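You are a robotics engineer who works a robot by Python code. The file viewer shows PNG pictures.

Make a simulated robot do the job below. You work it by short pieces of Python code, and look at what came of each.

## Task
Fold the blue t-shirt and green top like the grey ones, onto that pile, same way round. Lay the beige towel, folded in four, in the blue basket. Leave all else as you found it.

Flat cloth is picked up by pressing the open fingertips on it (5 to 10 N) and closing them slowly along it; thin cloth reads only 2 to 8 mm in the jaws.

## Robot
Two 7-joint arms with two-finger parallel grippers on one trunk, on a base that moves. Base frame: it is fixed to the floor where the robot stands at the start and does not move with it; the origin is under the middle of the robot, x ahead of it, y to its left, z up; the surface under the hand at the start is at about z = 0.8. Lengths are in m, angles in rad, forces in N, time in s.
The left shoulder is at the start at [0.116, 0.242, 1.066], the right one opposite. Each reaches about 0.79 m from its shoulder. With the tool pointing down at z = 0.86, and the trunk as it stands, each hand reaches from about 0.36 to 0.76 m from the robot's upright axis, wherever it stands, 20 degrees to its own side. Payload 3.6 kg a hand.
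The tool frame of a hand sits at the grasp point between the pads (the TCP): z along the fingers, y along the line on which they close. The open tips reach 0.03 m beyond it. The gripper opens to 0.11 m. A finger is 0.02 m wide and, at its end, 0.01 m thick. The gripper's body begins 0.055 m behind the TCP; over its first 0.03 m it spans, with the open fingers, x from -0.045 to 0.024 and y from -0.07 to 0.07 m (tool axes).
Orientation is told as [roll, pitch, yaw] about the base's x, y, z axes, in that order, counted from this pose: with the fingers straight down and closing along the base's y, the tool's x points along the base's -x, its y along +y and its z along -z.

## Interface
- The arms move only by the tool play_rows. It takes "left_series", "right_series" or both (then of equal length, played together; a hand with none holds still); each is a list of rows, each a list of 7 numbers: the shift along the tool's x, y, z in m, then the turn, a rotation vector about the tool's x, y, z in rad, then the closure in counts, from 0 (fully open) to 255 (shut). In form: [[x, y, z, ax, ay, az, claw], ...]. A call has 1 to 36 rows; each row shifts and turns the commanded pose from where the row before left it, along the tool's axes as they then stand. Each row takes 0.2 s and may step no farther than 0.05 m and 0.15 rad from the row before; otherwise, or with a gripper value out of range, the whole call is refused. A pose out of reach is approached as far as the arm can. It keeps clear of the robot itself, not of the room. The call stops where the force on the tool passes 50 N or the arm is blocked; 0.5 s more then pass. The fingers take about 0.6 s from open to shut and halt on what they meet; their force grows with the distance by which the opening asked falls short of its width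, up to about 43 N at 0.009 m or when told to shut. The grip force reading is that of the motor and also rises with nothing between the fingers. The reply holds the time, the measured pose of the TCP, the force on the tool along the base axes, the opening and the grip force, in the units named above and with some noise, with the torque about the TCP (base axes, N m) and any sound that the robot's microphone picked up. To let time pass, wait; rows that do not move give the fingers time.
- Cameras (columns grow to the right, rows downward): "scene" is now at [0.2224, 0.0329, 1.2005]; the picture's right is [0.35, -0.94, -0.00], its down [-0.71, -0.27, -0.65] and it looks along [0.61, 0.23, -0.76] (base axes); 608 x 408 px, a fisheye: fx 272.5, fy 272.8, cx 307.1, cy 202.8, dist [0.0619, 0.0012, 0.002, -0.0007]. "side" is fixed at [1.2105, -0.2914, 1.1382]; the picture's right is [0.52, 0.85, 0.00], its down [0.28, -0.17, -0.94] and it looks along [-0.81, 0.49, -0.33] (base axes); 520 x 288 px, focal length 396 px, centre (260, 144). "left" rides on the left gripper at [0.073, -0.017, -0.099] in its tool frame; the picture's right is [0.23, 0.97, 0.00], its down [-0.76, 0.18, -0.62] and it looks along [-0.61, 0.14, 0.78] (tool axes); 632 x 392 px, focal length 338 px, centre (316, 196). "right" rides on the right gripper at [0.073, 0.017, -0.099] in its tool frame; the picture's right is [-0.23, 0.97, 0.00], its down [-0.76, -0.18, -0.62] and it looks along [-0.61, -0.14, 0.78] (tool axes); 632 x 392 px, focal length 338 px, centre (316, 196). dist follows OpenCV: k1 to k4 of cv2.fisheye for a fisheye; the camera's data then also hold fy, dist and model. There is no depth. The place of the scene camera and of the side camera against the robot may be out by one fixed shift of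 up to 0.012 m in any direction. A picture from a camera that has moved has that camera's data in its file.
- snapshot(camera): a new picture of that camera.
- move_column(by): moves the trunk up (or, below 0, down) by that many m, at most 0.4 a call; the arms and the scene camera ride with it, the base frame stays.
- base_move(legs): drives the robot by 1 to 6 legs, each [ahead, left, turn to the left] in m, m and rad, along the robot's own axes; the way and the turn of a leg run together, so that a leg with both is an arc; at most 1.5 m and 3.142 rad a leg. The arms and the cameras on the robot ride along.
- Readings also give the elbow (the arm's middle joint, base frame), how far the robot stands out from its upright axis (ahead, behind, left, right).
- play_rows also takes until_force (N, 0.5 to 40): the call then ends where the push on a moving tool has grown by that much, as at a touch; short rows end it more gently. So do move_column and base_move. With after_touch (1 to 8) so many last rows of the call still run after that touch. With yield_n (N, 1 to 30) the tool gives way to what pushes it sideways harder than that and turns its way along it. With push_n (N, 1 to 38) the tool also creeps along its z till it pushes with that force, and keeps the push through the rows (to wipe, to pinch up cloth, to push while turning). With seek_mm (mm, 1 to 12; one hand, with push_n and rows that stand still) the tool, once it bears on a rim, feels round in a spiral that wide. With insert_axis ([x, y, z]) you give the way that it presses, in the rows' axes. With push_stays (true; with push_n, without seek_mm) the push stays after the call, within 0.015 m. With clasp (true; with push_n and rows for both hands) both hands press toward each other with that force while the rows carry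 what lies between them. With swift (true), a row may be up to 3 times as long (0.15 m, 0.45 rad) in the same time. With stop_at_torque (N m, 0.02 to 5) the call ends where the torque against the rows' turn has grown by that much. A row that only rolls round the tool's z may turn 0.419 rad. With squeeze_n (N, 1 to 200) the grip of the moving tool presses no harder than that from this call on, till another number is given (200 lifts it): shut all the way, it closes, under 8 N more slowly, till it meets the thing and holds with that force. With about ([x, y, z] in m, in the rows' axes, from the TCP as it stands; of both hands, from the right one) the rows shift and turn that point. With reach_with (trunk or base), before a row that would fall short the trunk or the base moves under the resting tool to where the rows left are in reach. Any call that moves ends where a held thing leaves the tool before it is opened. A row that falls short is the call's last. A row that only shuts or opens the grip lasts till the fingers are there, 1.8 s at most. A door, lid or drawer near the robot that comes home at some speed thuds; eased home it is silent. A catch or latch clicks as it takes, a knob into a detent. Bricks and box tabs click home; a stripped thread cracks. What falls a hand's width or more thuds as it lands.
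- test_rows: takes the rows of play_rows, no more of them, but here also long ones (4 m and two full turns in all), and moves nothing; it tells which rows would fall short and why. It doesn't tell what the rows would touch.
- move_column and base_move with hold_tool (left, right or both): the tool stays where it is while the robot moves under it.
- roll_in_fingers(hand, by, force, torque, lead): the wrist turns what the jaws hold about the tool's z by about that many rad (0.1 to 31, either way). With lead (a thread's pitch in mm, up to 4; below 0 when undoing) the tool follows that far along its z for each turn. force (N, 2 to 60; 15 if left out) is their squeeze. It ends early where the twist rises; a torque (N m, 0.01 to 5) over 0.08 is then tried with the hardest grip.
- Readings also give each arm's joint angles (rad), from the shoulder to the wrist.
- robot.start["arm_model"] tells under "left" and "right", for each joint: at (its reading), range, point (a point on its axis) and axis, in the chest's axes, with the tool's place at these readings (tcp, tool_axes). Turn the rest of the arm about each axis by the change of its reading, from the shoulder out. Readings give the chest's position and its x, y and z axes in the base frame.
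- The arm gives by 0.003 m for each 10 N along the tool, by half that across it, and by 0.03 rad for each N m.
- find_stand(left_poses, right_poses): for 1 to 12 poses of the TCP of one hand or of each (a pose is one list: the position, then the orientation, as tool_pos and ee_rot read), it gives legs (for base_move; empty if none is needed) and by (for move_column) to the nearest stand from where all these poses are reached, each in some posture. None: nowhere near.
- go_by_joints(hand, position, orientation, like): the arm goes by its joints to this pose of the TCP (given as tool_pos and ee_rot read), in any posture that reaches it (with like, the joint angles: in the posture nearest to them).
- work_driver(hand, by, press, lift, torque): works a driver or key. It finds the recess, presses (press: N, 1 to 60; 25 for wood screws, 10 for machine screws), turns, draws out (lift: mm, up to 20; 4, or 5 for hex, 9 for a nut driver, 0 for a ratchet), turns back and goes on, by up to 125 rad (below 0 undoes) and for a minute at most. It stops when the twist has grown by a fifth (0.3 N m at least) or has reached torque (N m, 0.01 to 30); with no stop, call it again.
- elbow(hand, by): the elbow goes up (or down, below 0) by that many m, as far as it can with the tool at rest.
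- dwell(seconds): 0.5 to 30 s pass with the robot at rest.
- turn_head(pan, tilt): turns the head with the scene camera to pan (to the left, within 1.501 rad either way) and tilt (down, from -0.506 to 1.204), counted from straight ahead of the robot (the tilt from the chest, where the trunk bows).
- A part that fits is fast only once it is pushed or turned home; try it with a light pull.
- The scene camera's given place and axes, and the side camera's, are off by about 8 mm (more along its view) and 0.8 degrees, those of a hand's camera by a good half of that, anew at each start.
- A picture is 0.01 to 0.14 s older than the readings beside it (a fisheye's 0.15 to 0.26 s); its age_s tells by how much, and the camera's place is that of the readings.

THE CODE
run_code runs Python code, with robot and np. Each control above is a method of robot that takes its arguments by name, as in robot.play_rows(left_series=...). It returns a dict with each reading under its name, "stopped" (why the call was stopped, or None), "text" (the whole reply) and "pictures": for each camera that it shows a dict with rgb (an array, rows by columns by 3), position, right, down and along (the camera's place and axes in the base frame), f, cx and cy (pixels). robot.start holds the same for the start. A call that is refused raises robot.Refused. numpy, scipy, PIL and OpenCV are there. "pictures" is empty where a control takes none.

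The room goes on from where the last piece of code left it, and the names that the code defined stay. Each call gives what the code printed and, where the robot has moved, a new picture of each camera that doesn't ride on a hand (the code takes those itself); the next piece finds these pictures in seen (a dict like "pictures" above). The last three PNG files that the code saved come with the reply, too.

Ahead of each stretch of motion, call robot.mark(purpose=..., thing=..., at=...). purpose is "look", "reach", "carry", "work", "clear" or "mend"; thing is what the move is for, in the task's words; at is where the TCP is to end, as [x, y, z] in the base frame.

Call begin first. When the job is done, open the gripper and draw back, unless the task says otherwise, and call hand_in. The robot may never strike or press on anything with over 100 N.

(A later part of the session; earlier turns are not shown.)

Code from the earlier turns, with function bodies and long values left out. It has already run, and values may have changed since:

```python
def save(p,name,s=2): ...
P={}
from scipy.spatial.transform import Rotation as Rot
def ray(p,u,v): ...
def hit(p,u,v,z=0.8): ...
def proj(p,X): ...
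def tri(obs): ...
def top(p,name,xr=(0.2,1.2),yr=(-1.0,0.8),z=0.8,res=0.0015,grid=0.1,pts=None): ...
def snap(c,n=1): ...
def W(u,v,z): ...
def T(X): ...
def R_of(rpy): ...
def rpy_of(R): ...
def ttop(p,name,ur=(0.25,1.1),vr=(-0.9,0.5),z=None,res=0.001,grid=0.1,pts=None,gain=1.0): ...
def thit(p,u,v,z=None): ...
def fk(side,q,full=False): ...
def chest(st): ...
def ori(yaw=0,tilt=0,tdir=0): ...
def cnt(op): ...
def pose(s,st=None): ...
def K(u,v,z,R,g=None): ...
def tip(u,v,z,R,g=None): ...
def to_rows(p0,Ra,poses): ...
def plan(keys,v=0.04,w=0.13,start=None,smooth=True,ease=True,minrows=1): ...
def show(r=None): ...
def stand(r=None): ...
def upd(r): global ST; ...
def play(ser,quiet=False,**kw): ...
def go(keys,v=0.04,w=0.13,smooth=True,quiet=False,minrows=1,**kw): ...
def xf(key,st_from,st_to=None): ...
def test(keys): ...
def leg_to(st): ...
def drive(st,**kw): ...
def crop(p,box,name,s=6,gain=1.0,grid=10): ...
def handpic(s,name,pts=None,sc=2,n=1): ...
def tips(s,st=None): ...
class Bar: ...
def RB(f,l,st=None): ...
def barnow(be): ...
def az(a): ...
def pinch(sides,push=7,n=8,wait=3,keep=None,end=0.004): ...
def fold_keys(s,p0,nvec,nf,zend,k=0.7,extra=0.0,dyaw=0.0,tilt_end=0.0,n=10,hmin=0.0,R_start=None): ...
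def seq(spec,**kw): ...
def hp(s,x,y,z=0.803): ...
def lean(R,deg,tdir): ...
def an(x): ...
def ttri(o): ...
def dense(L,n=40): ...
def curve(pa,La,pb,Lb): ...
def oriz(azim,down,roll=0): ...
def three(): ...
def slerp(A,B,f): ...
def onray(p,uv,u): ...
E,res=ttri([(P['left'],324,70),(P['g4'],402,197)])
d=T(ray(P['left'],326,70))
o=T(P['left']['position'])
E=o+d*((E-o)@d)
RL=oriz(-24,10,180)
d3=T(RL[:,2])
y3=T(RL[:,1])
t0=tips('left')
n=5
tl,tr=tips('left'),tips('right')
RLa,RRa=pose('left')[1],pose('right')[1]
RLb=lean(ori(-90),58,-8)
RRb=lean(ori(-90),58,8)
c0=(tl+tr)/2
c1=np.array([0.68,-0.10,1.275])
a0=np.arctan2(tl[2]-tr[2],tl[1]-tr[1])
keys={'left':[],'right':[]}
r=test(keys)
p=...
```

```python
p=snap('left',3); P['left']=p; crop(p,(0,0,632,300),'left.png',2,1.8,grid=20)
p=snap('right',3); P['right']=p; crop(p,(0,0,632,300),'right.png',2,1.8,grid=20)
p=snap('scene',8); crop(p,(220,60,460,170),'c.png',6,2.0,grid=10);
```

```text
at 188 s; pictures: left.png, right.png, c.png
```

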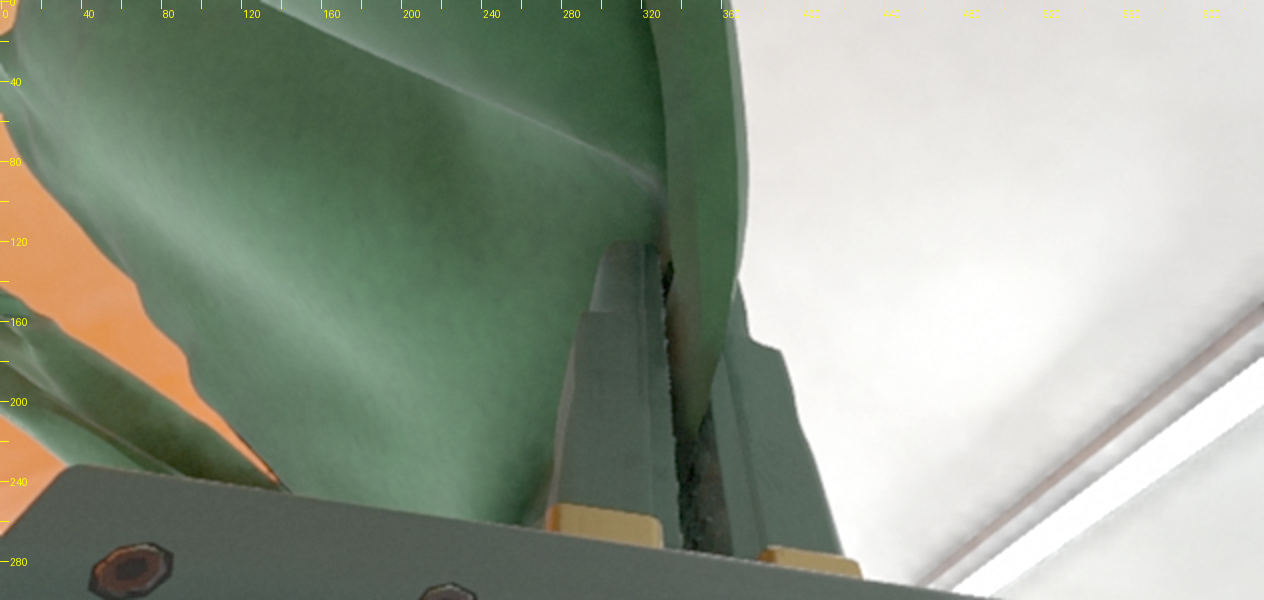

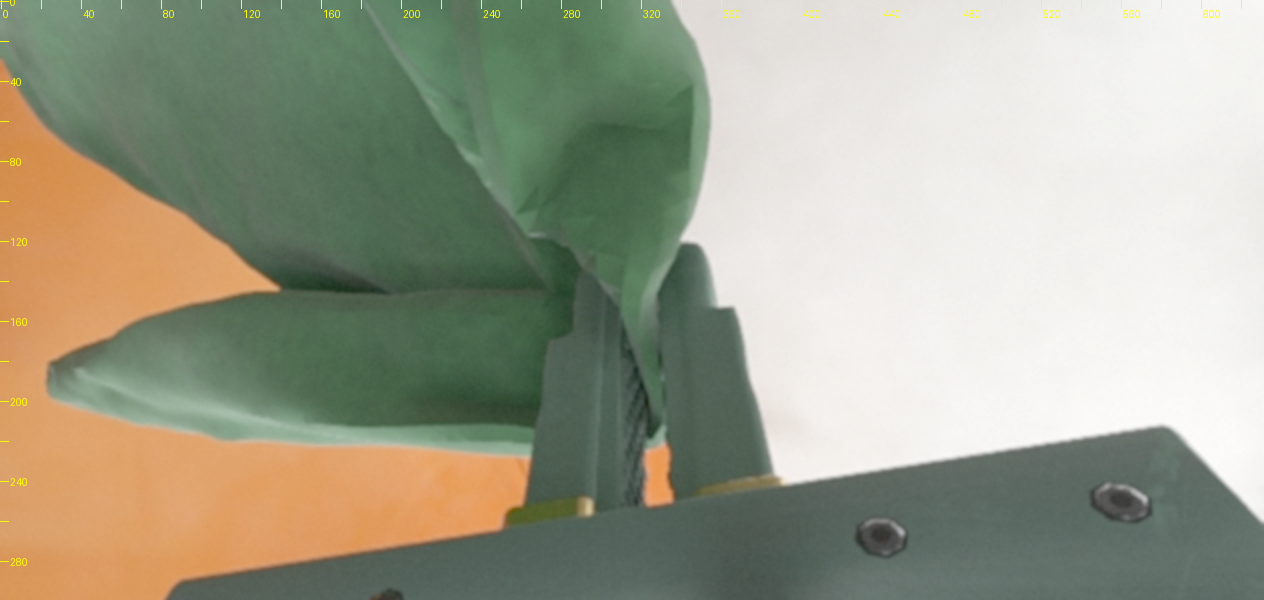

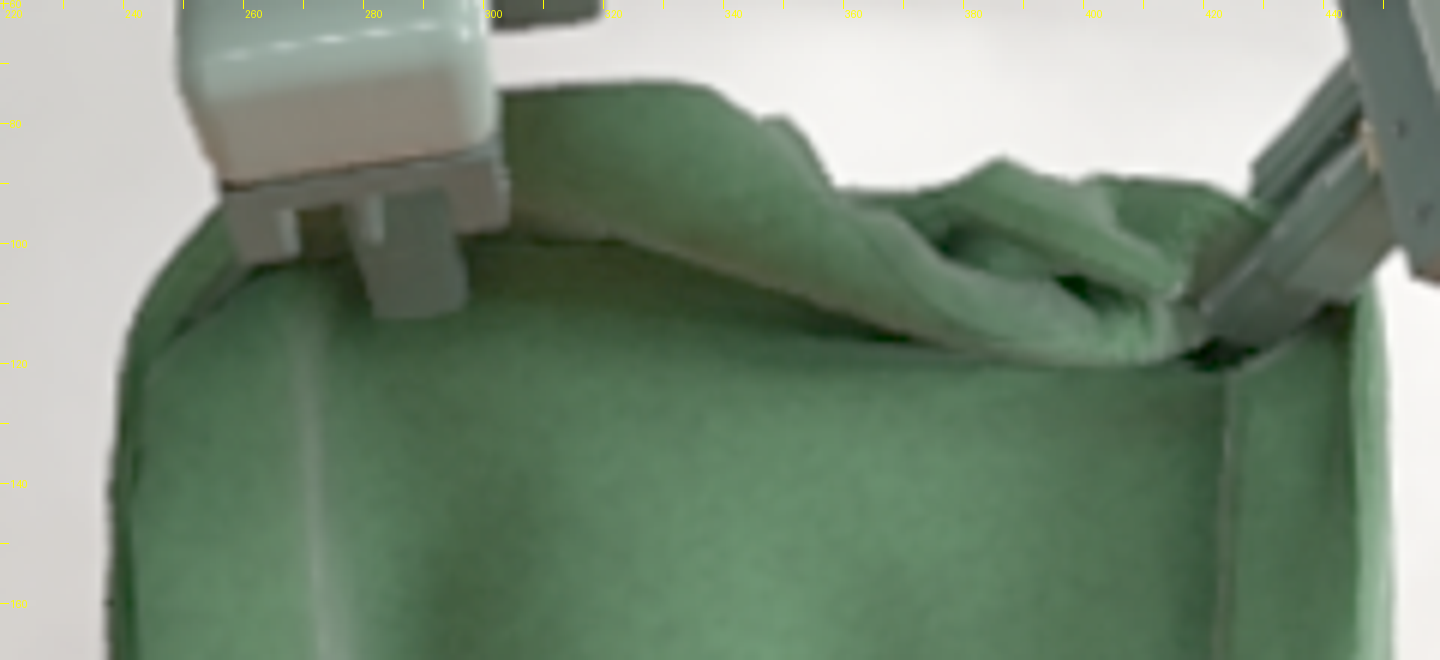

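```python
robot.mark(purpose="mend", thing="green top", at=list(map(float,W(0.645,0.045,1.29))))
t0=tips('left'); R=pose('left')[1]
Rn=Rot.from_euler('z',-15,degrees=True).as_matrix()@R
ser,_=plan({'left':[tip(*(t0+np.array([-0.015,0.03,0.005])),Rn,255)]},v=0.004,ease=False)
r=play(ser,squeeze_n=4,until_force=7)
p=snap('scene',2); crop(p,(200,20,520,400),'c.png',2,1.6,grid=20)
p=snap('left',2); P['left']=p; crop(p,(0,0,632,300),'left.png',2,1.8,grid=20);
```

```text
t 191.4 stopped: None base [ 0.047 -0.014  4.965]
  left tcp [0.6424 0.0399 1.2954] tipz 1.2794 zdir [ 0.78 -0.33 -0.53] yaw -98 F [ 0.4  0.6 -0.7] open 0.0025 grip 39.8 q [ 2.22  0.18 -0.91  1.38  1.74 -1.92 -0.16]
  right tcp [ 0.6551 -0.2034  1.291 ] tipz 1.2753 zdir [ 0.84  0.12 -0.52] yaw -96 F [-0.7  4.1 -0.7] open 0.0059 grip 26.3 q [ 2.63  0.82 -1.53  1.66 -2.23  1.71 -1.13]
  > left joints allow a turn about the tool's z of: [2.793, -3.142]
at 192 s; pictures: scene, side, c.png, left.png
```

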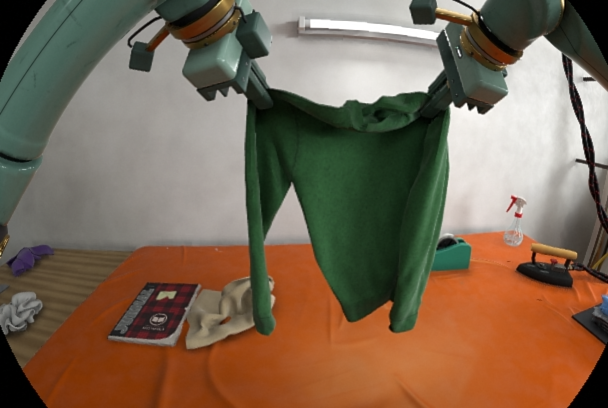

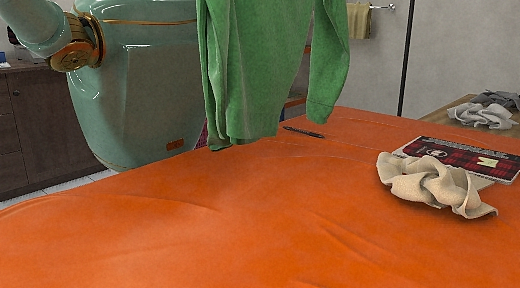

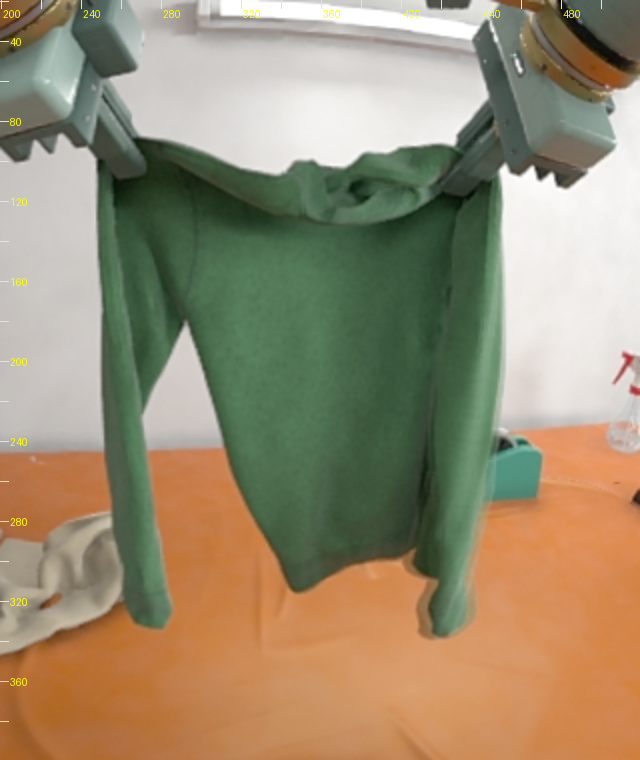

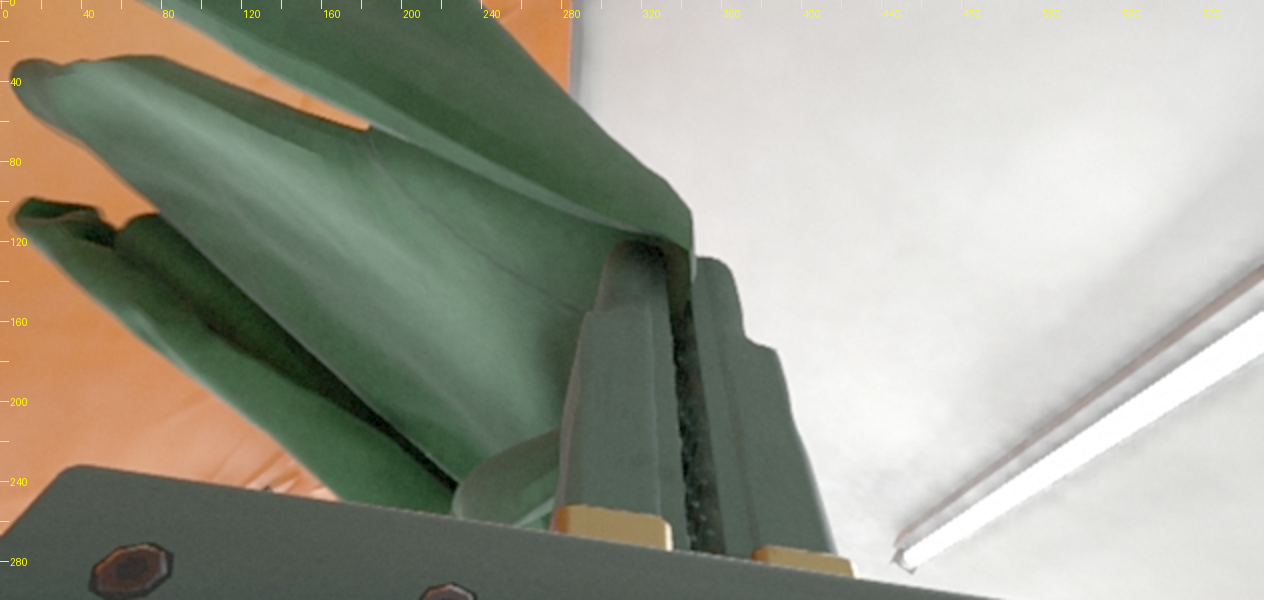

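```python
robot.mark(purpose="work", thing="green top", at=list(map(float,W(0.655,0.10,1.29))))
t0=tips('left'); R=pose('left')[1]
ser,_=plan({'left':[tip(*(t0+np.array([0.01,0.075,0.0])),R,255)]},v=0.005,ease=False)
r=play(ser,squeeze_n=200,until_force=2.0)
print(np.linalg.norm(tips('left')-tips('right')))
p=snap('scene',2); P['g7']=p; crop(p,(160,20,520,400),'c.png',3,1.6,grid=20)
q=snap('side',2); P['g7s']=q; crop(q,(120,0,420,200),'c2.png',4,1.3)
p=snap('left',2); P['left']=p; crop(p,(0,0,632,300),'left.png',2,1.8,grid=20);
```

```text
t 193.5 stopped: stopped in row 6 (left hand): the force on the tool changed by as much as was asked; the commanded pose now lies on the row's line, as far along as the tool got base [ 0.047 -0.014  4.965]
  left tcp [0.6453 0.0595 1.2953] tipz 1.2793 zdir [ 0.78 -0.33 -0.53] yaw -98 F [ 0.3 -0.7 -0.7] open 0.0023 grip 43.1 q [ 2.2   0.22 -0.89  1.39  1.76 -1.93 -0.19]
  right tcp [ 0.655  -0.2023  1.2913] tipz 1.2756 zdir [ 0.84  0.12 -0.52] yaw -97 F [-0.8  5.5 -0.6] open 0.0059 grip 26.1 q [ 2.63  0.82 -1.53  1.66 -2.23  1.71 -1.13]
  > left joints allow a turn about the tool's z of: [2.793, -3.316]
  > stopped in row 6 (left hand): the force on the tool changed by as much as was asked; the commanded pose now lies on the row's line, as far along as the tool got
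0.2484759113685123
at 194 s; pictures: scene, side, c.png, c2.png, left.png
```

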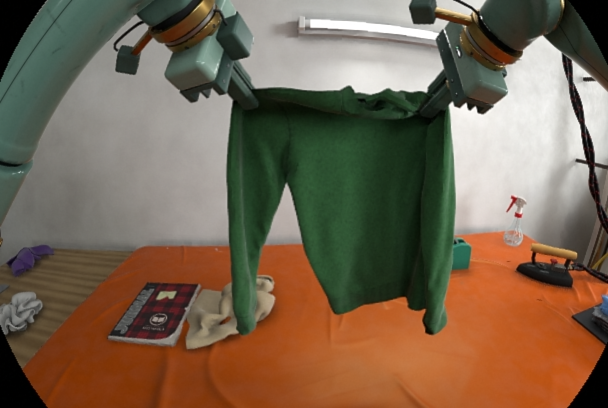

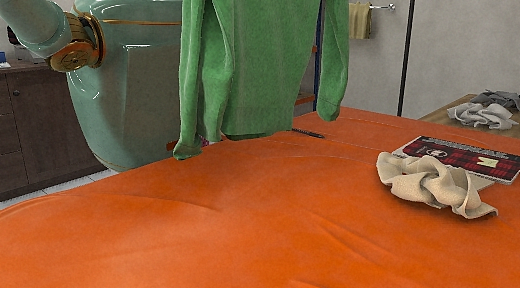

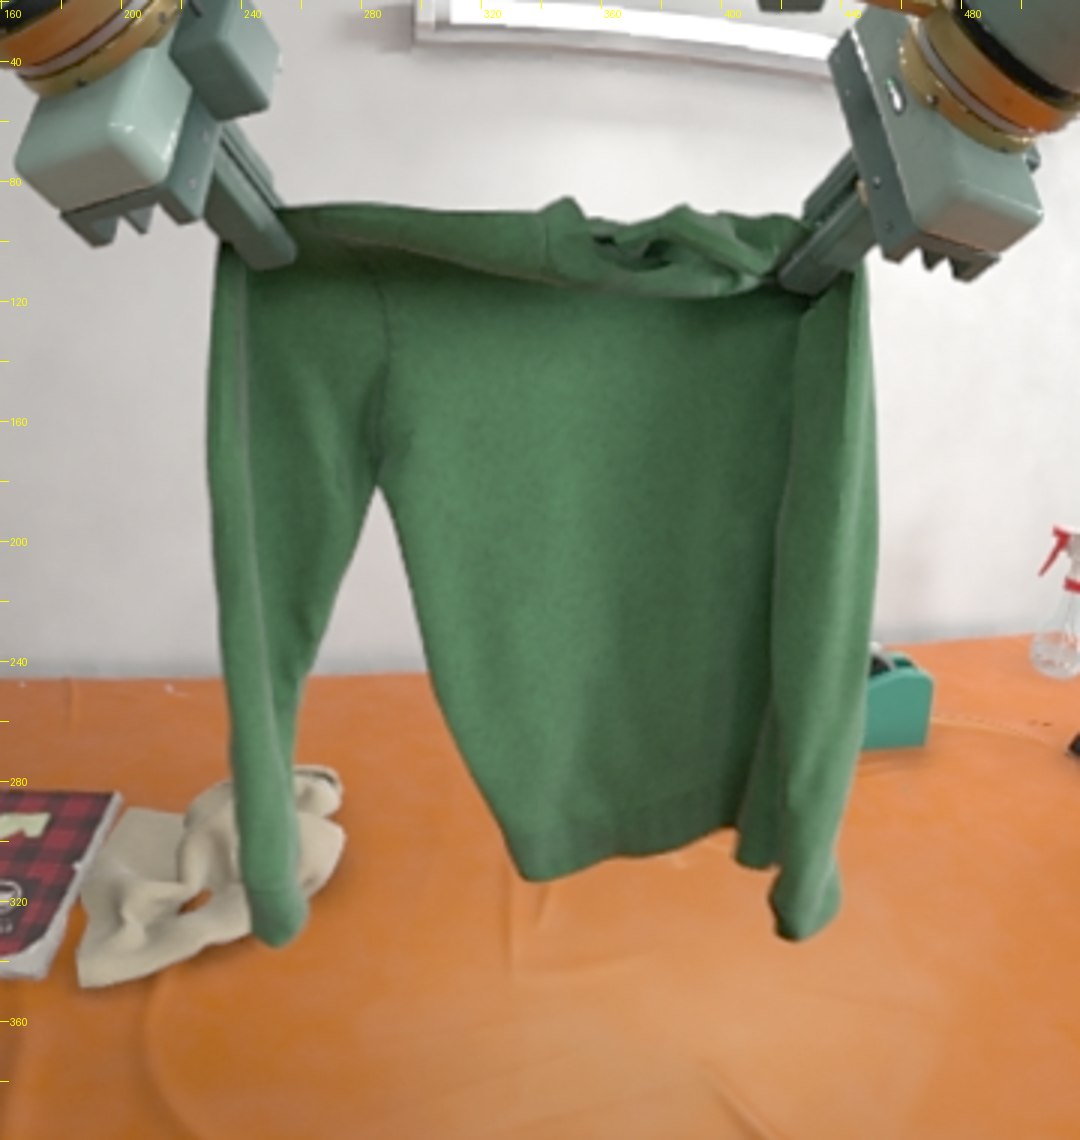

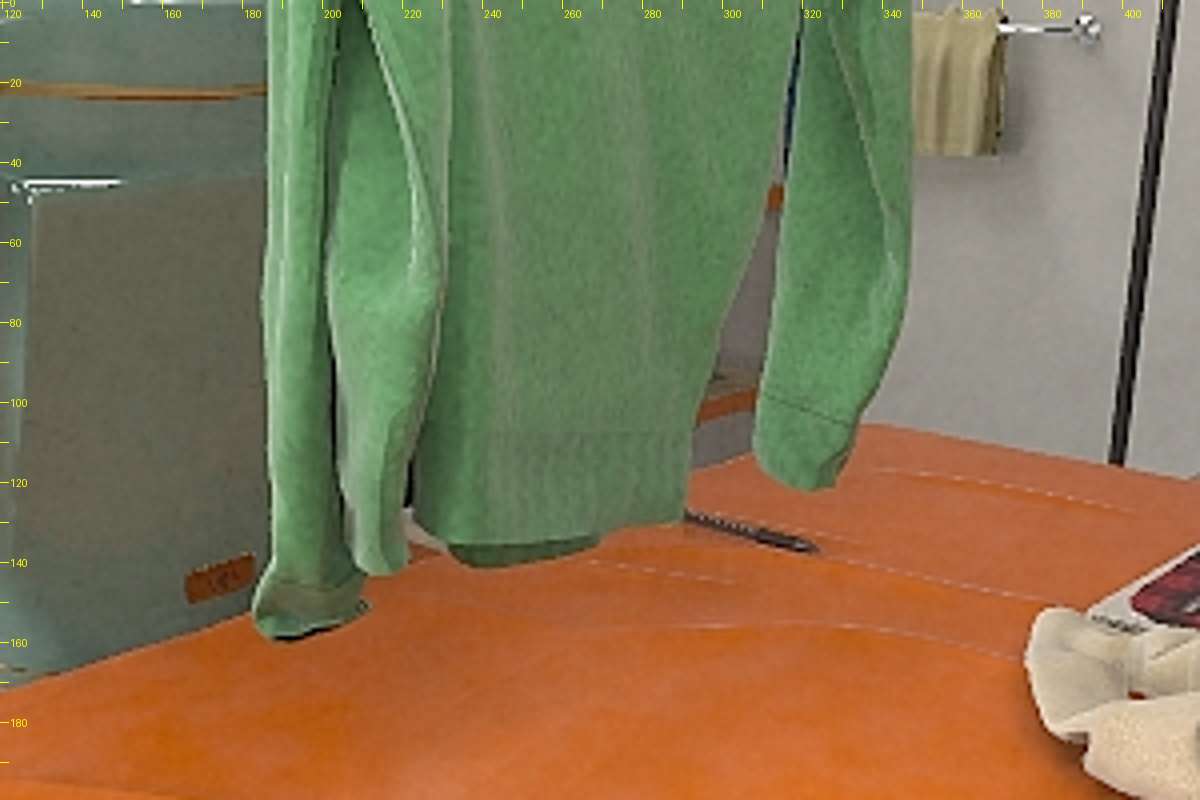

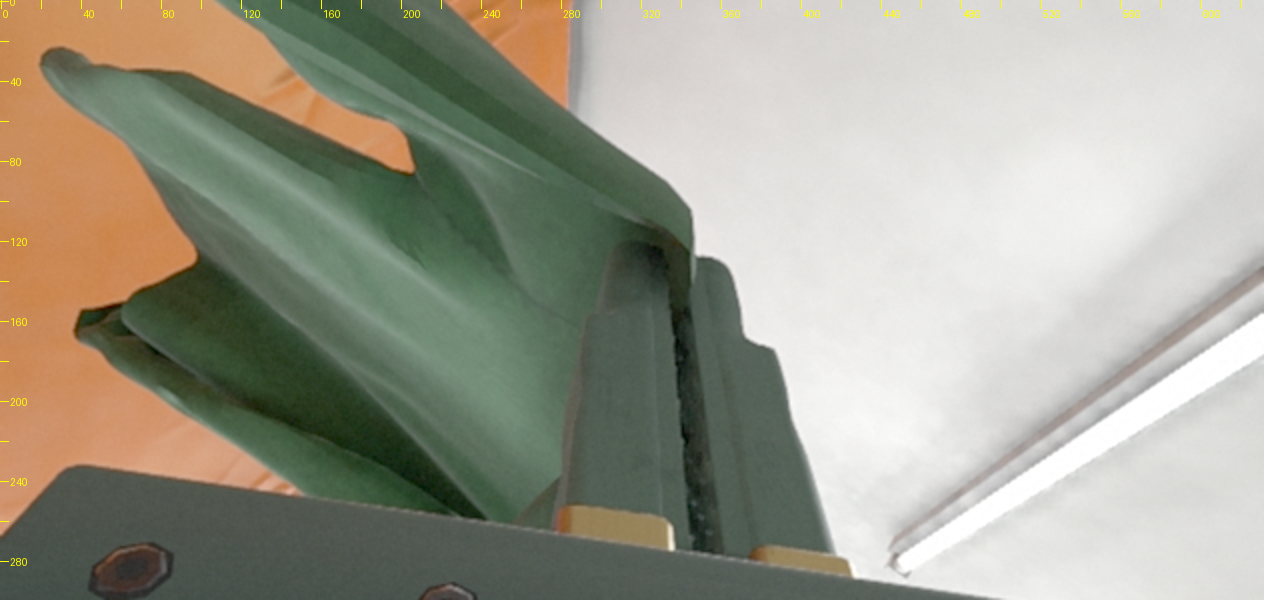

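```python
robot.mark(purpose="mend", thing="green top", at=list(map(float,W(0.58,-0.25,1.17))))
RLa,RRa=pose('left')[1],pose('right')[1]; zr=T(RRa[:,2])
RLb=lean(ori(-90),62,-10)
e=np.array([0.675,-0.14,1.205])
keys={'left':[tip(0.668,0.04,1.32,slerp(RLa,RLb,0.5),255),tip(0.67,0.01,1.37,RLb,255)],'right':[tip(0.678,-0.185,1.24,RRa,255),tip(*e,RRa,255)]}
k2={'right':[tip(*(e-0.045*zr),RRa,cnt(0.045)),tip(0.59,-0.24,1.19,oriz(25,25,-50),cnt(0.05))]}
r=test({'left':keys['left']+keys['left'][-1:]*2,'right':keys['right']+k2['right']})
if 'every' in r['text']:
    go(keys,v=0.028,quiet=True)
    seq({'right':[tip(*e,RRa,cnt(0.025)),tip(*(e-0.006*zr),RRa,cnt(0.04))]},quiet=True)
    go(k2,v=0.03,w=0.11)
    p=snap('scene',3); P['g8']=p; crop(p,(200,10,480,400),'c.png',3,1.6,grid=20)
    q=snap('side',3); P['g8s']=q; crop(q,(200,0,420,220),'c2.png',4,1.3)
    p=snap('right',2); P['right']=p; crop(p,(0,0,632,392),'right.png',2,1.6,grid=20)
```

```text
every row is in reach
t 198.8 stopped: None base [ 0.047 -0.014  4.965]
  left tcp [0.6431 0.0144 1.3847] tipz 1.3706 zdir [ 0.87 -0.15 -0.47] yaw -80 F [ 0.3  1.1 -1.4] open 0.0023 grip 42.7 q [ 2.48 -0.05 -0.96  0.93  1.64 -1.95 -0.1 ]
  right tcp [ 0.565  -0.2518  1.2025] tipz 1.1899 zdir [ 0.82  0.38 -0.42] yaw -128 F [-1.1  3.8  0. ] open 0.0481 grip 0.0 q [ 2.35  1.36 -1.25  2.22 -2.02  1.41 -0.62]
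  > right joints allow a turn about the tool's z of: [3.665, -2.269]
at 199 s; pictures: scene, side, c.png, c2.png, right.png
```

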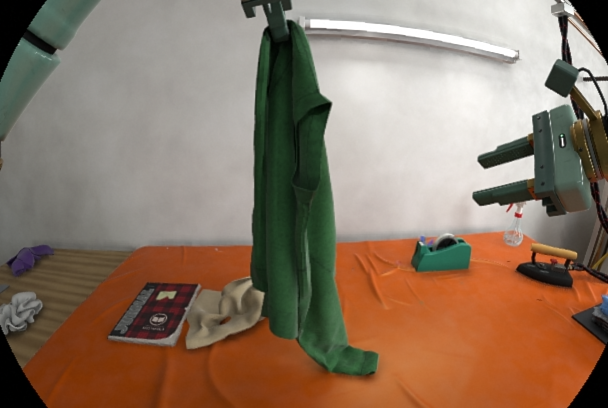

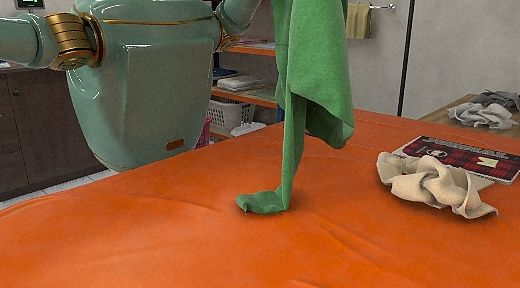

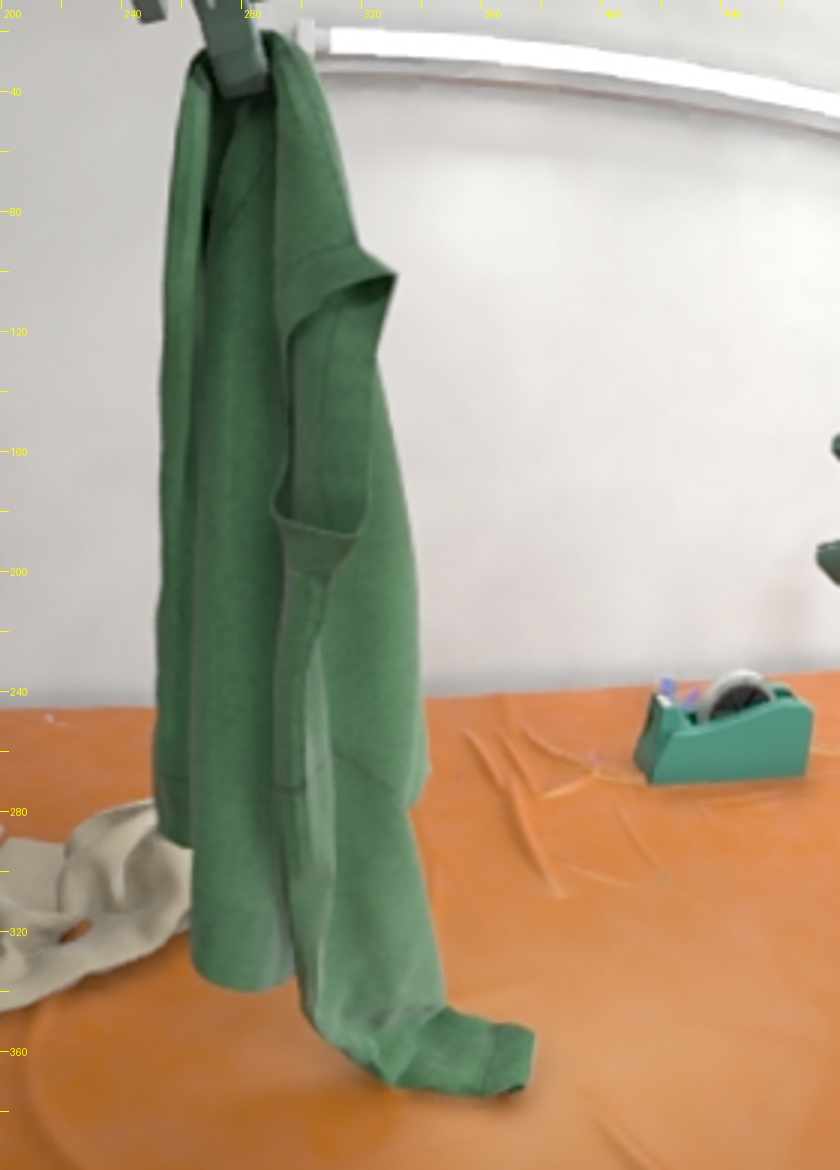

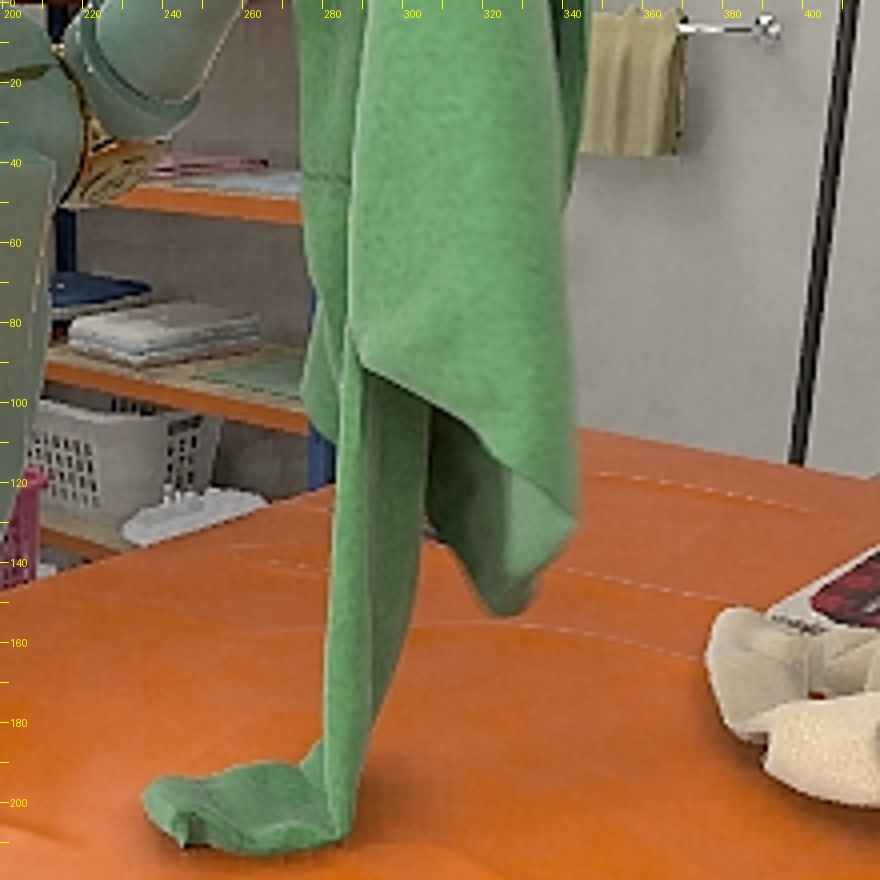

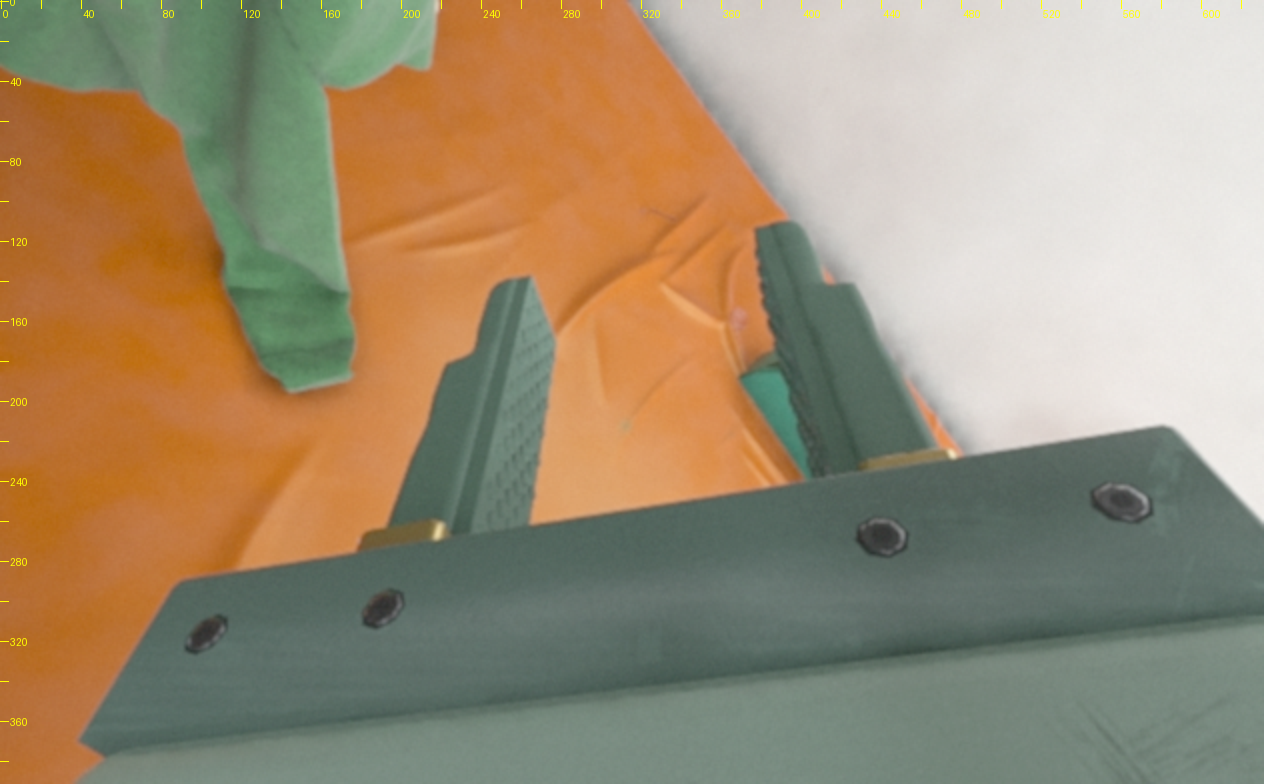

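```python
E,res=ttri([(P['g8'],297,272),(P['g8s'],275,43)]); print('seam',E,res)
print('body fold hem',ttri([(P['g8'],283,339),(P['g8s'],280,110)]))
print('neck pts',[onray(P['g8'],uv,0.645) for uv in [(331,101),(318,188)]], tips('left'))
E=E+np.array([0,-0.002,-0.035])
RR=oriz(14,12,0); d3=T(RR[:,2])
keys={'right':[tip(0.57,-0.13,1.10,slerp(pose('right')[1],RR,0.6),cnt(0.045)),tip(*(E-0.075*d3),RR,cnt(0.04))]}
r=test({'right':keys['right']+[tip(*(E+0.025*d3),RR)]})
if 'every' in r['text']:
    robot.mark(purpose="reach", thing="green top", at=list(map(float,W(*E))))
    go(keys,v=0.035,w=0.12)
    p=snap('right',3); P['right']=p; crop(p,(100,0,540,280),'right.png',3,1.5,grid=20)
    q=snap('side',3); P['g8s']=q; crop(q,(200,0,420,220),'c2.png',4,1.3)
```

```text
seam [ 0.5925 -0.0125  1.0758] [0.0026 0.0026]
body fold hem (array([0.5983, 0.0061, 0.9478]), array([0.0085, 0.0085]))
neck pts [array([ 0.645 , -0.0566,  1.2835]), array([ 0.645 , -0.0412,  1.1719])] [0.6692 0.01   1.3706]
right hand would fall short: row 1, 2, 3 (row 1: joint 4 at its end (1 is at the shoulder); short by 0.055 m and 0.209 rad; another posture of the arm reaches the last pose; with reach_with the robot looks for a place from which the rows are in reach)
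at 202 s; pictures: scene, side
```

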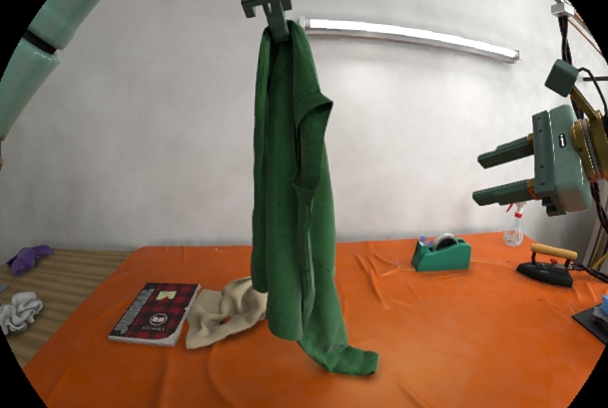

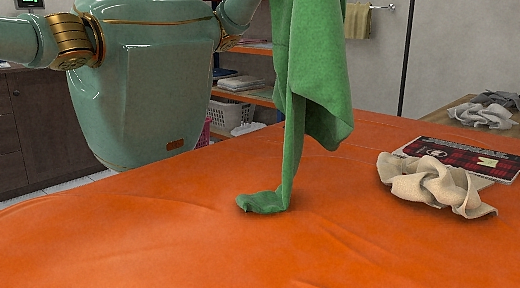

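```python
tl=tips('left'); sh=np.array([0.065,0.0,-0.012]); RLb=lean(ori(-90),66,-6)
E1=E+sh
RR=oriz(4,18,0); d3=T(RR[:,2])
keys={'left':[tip(*(tl+sh*0.8),RLb,255),tip(*(tl+sh),RLb,255)],
      'right':[tip(0.60,-0.10,1.11,slerp(pose('right')[1],RR,0.45),cnt(0.045)),tip(*(E1-0.06*d3),RR,cnt(0.04))]}
r=test({'left':keys['left']+keys['left'][-1:],'right':keys['right']+[tip(*(E1+0.025*d3),RR)]})
if 'every' in r['text']:
    robot.mark(purpose="reach", thing="green top", at=list(map(float,W(*E1))))
    go(keys,v=0.025,w=0.1)
    p=snap('right',3); P['right']=p; crop(p,(100,0,540,280),'right.png',3,1.5,grid=20)
    q=snap('side',3); P['g8s']=q; crop(q,(200,0,420,220),'c2.png',4,1.3)
```

```text
every row is in reach
t 205.9 stopped: None base [ 0.047 -0.014  4.965]
  left tcp [0.707  0.0133 1.3709] tipz 1.3588 zdir [ 0.91 -0.1  -0.4 ] yaw -80 F [ 0.3  0.8 -1.3] open 0.0023 grip 43.2 q [ 2.45 -0.14 -1.01  0.7   1.41 -1.68 -0.34]
  right tcp [ 0.5713 -0.0209  1.0565] tipz 1.0471 zdir [ 0.95  0.07 -0.31] yaw -176 F [-0.5  4.1  1. ] open 0.0421 grip 0.0 q [ 2.64  0.25 -2.05  2.31 -2.86  1.81  1.65]
  > left joints allow a turn about the tool's z of: [2.618, -3.316]
  > right joints allow a turn about the tool's z of: [1.222, -5.061]
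at 206 s; pictures: scene, side, right.png, c2.png
```

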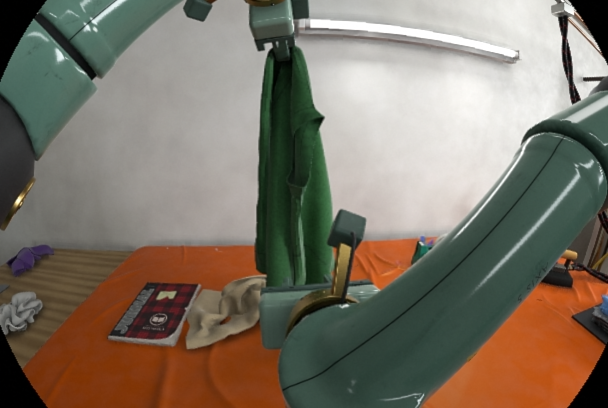

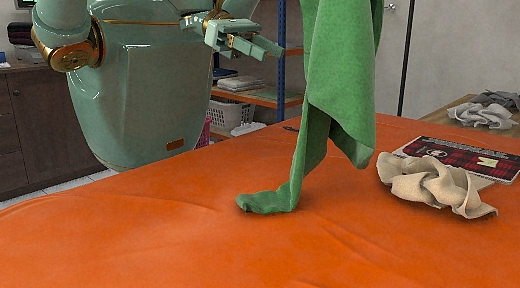

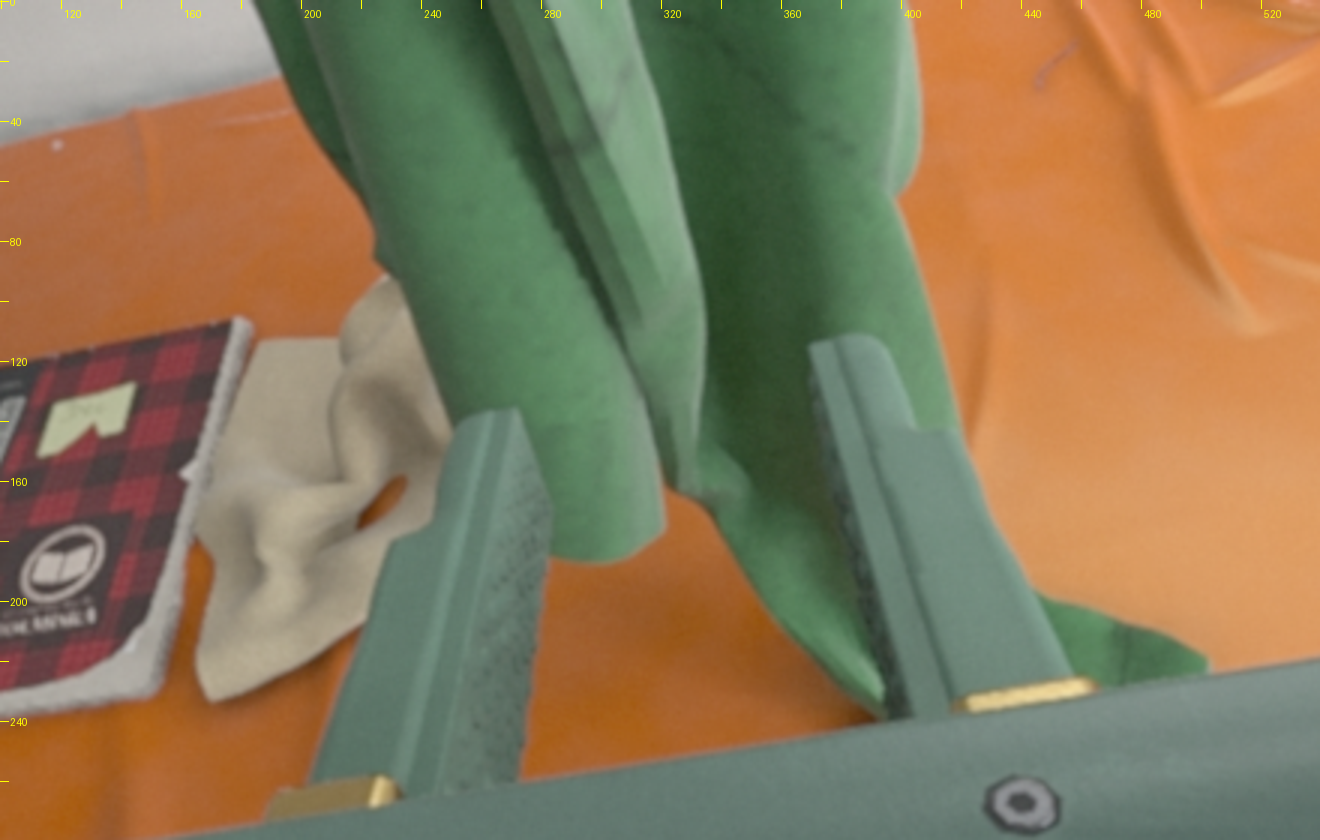

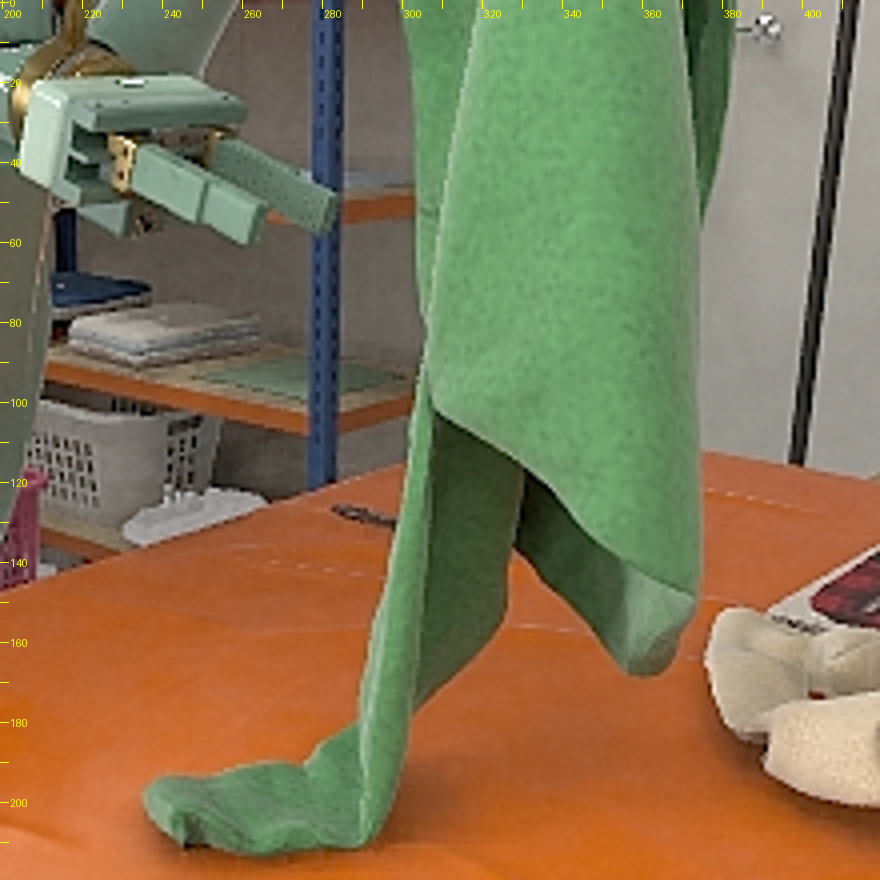

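```python
p=snap('scene',2); P['g9']=p
E,res=ttri([(P['right'],291,50),(P['g8s'],303,53)]); print('seam',E,res)
print(ttri([(P['right'],291,50),(P['g9'],296,260)]))
print('body hem',onray(P['right'],(300,186),0.66),onray(P['right'],(300,186),0.68))
d=T(ray(P['right'],291,50)); o=T(P['right']['position']); E=o+d*((E-o)@d); print(E)
y3=T(RR[:,1])
# left and right flank of the edge 2.5 cm lower
for uv in [(283,52),(321,45),(296,85),(331,80)]:
    q=onray(P['right'],uv,E[0]+0.008); print(uv,q,(q-tips('right'))@y3)
crop(p,(240,170,360,300),'c.png',7,1.8);
```

```text
seam [ 0.6545 -0.0087  1.0601] [0.0001 0.0001]
(array([ 0.6448, -0.0108,  1.0663]), array([0.0001, 0.0001]))
body hem [0.66   0.02   0.9353] [0.68   0.028  0.9071]
[ 0.6546 -0.0086  1.0601]
(283, 52) [ 0.6626 -0.0024  1.0548] -0.0121369064981846
(321, 45) [ 0.6626 -0.0227  1.0543] 0.008169396532117228
(296, 85) [ 0.6626 -0.0034  1.0327] -0.011146600413146199
(331, 80) [ 0.6626 -0.0238  1.0317] 0.00923929512039491
at 207 s; pictures: c.png
```

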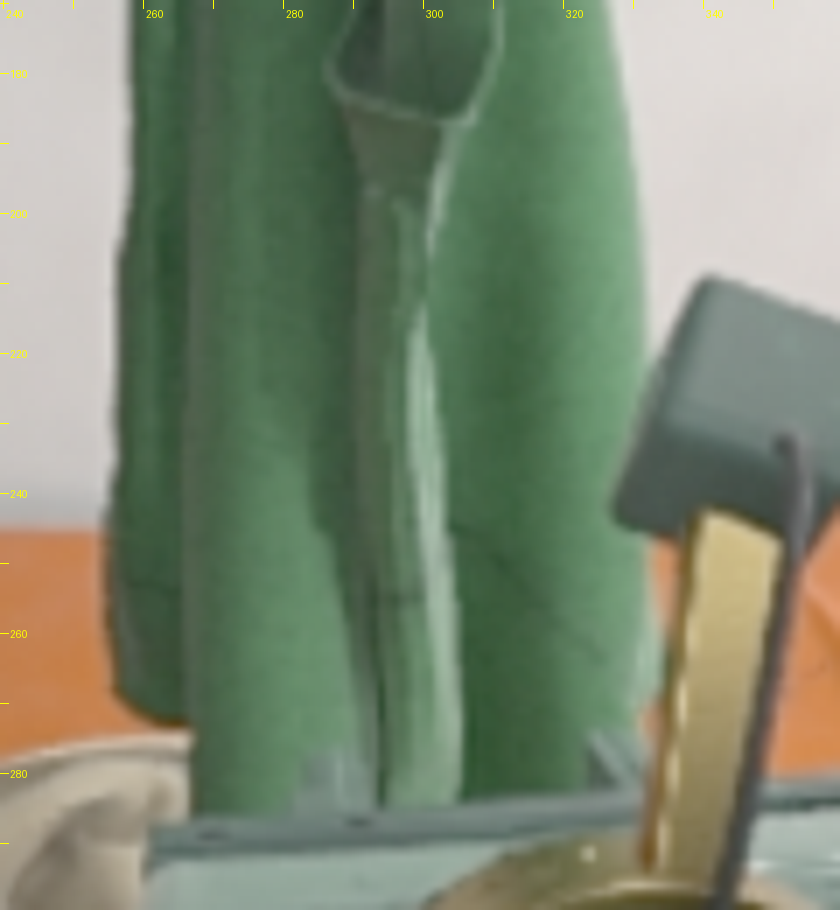

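```python
t0=tips('right'); c=t0+y3*0.0015; c=c+d3*((0.6545-c[0])/d3[0]); c[2]=1.042; print(c)
keys={'right':[tip(*(c-0.015*d3),RR,cnt(0.036)),tip(*(c+0.022*d3),RR,cnt(0.036))]}
r=test(keys)
go(keys,v=0.014,w=0.06)
p=snap('right',3); P['right']=p; crop(p,(100,0,540,280),'right.png',3,1.5,grid=20)
q=snap('side',2); crop(q,(240,0,400,120),'c2.png',5,1.3);
```

```text
[ 0.6545 -0.0166  1.042 ]
every row is in reach
t 208.4 stopped: None base [ 0.047 -0.014  4.965]
  left tcp [0.7071 0.013  1.3707] tipz 1.3586 zdir [ 0.91 -0.1  -0.4 ] yaw -80 F [ 0.4  1.  -1.3] open 0.0023 grip 42.8 q [ 2.46 -0.15 -1.01  0.7   1.41 -1.68 -0.34]
  right tcp [ 0.6472 -0.0163  1.0443] tipz 1.0350 zdir [ 0.95  0.07 -0.31] yaw -176 F [-0.7  4.4  0.6] open 0.0351 grip 0.2 q [ 2.58  0.23 -2.2   2.09 -2.86  1.55  1.7 ]
  > right joints allow a turn about the tool's z of: [1.222, -5.236]
at 209 s; pictures: scene, side, right.png, c2.png
```

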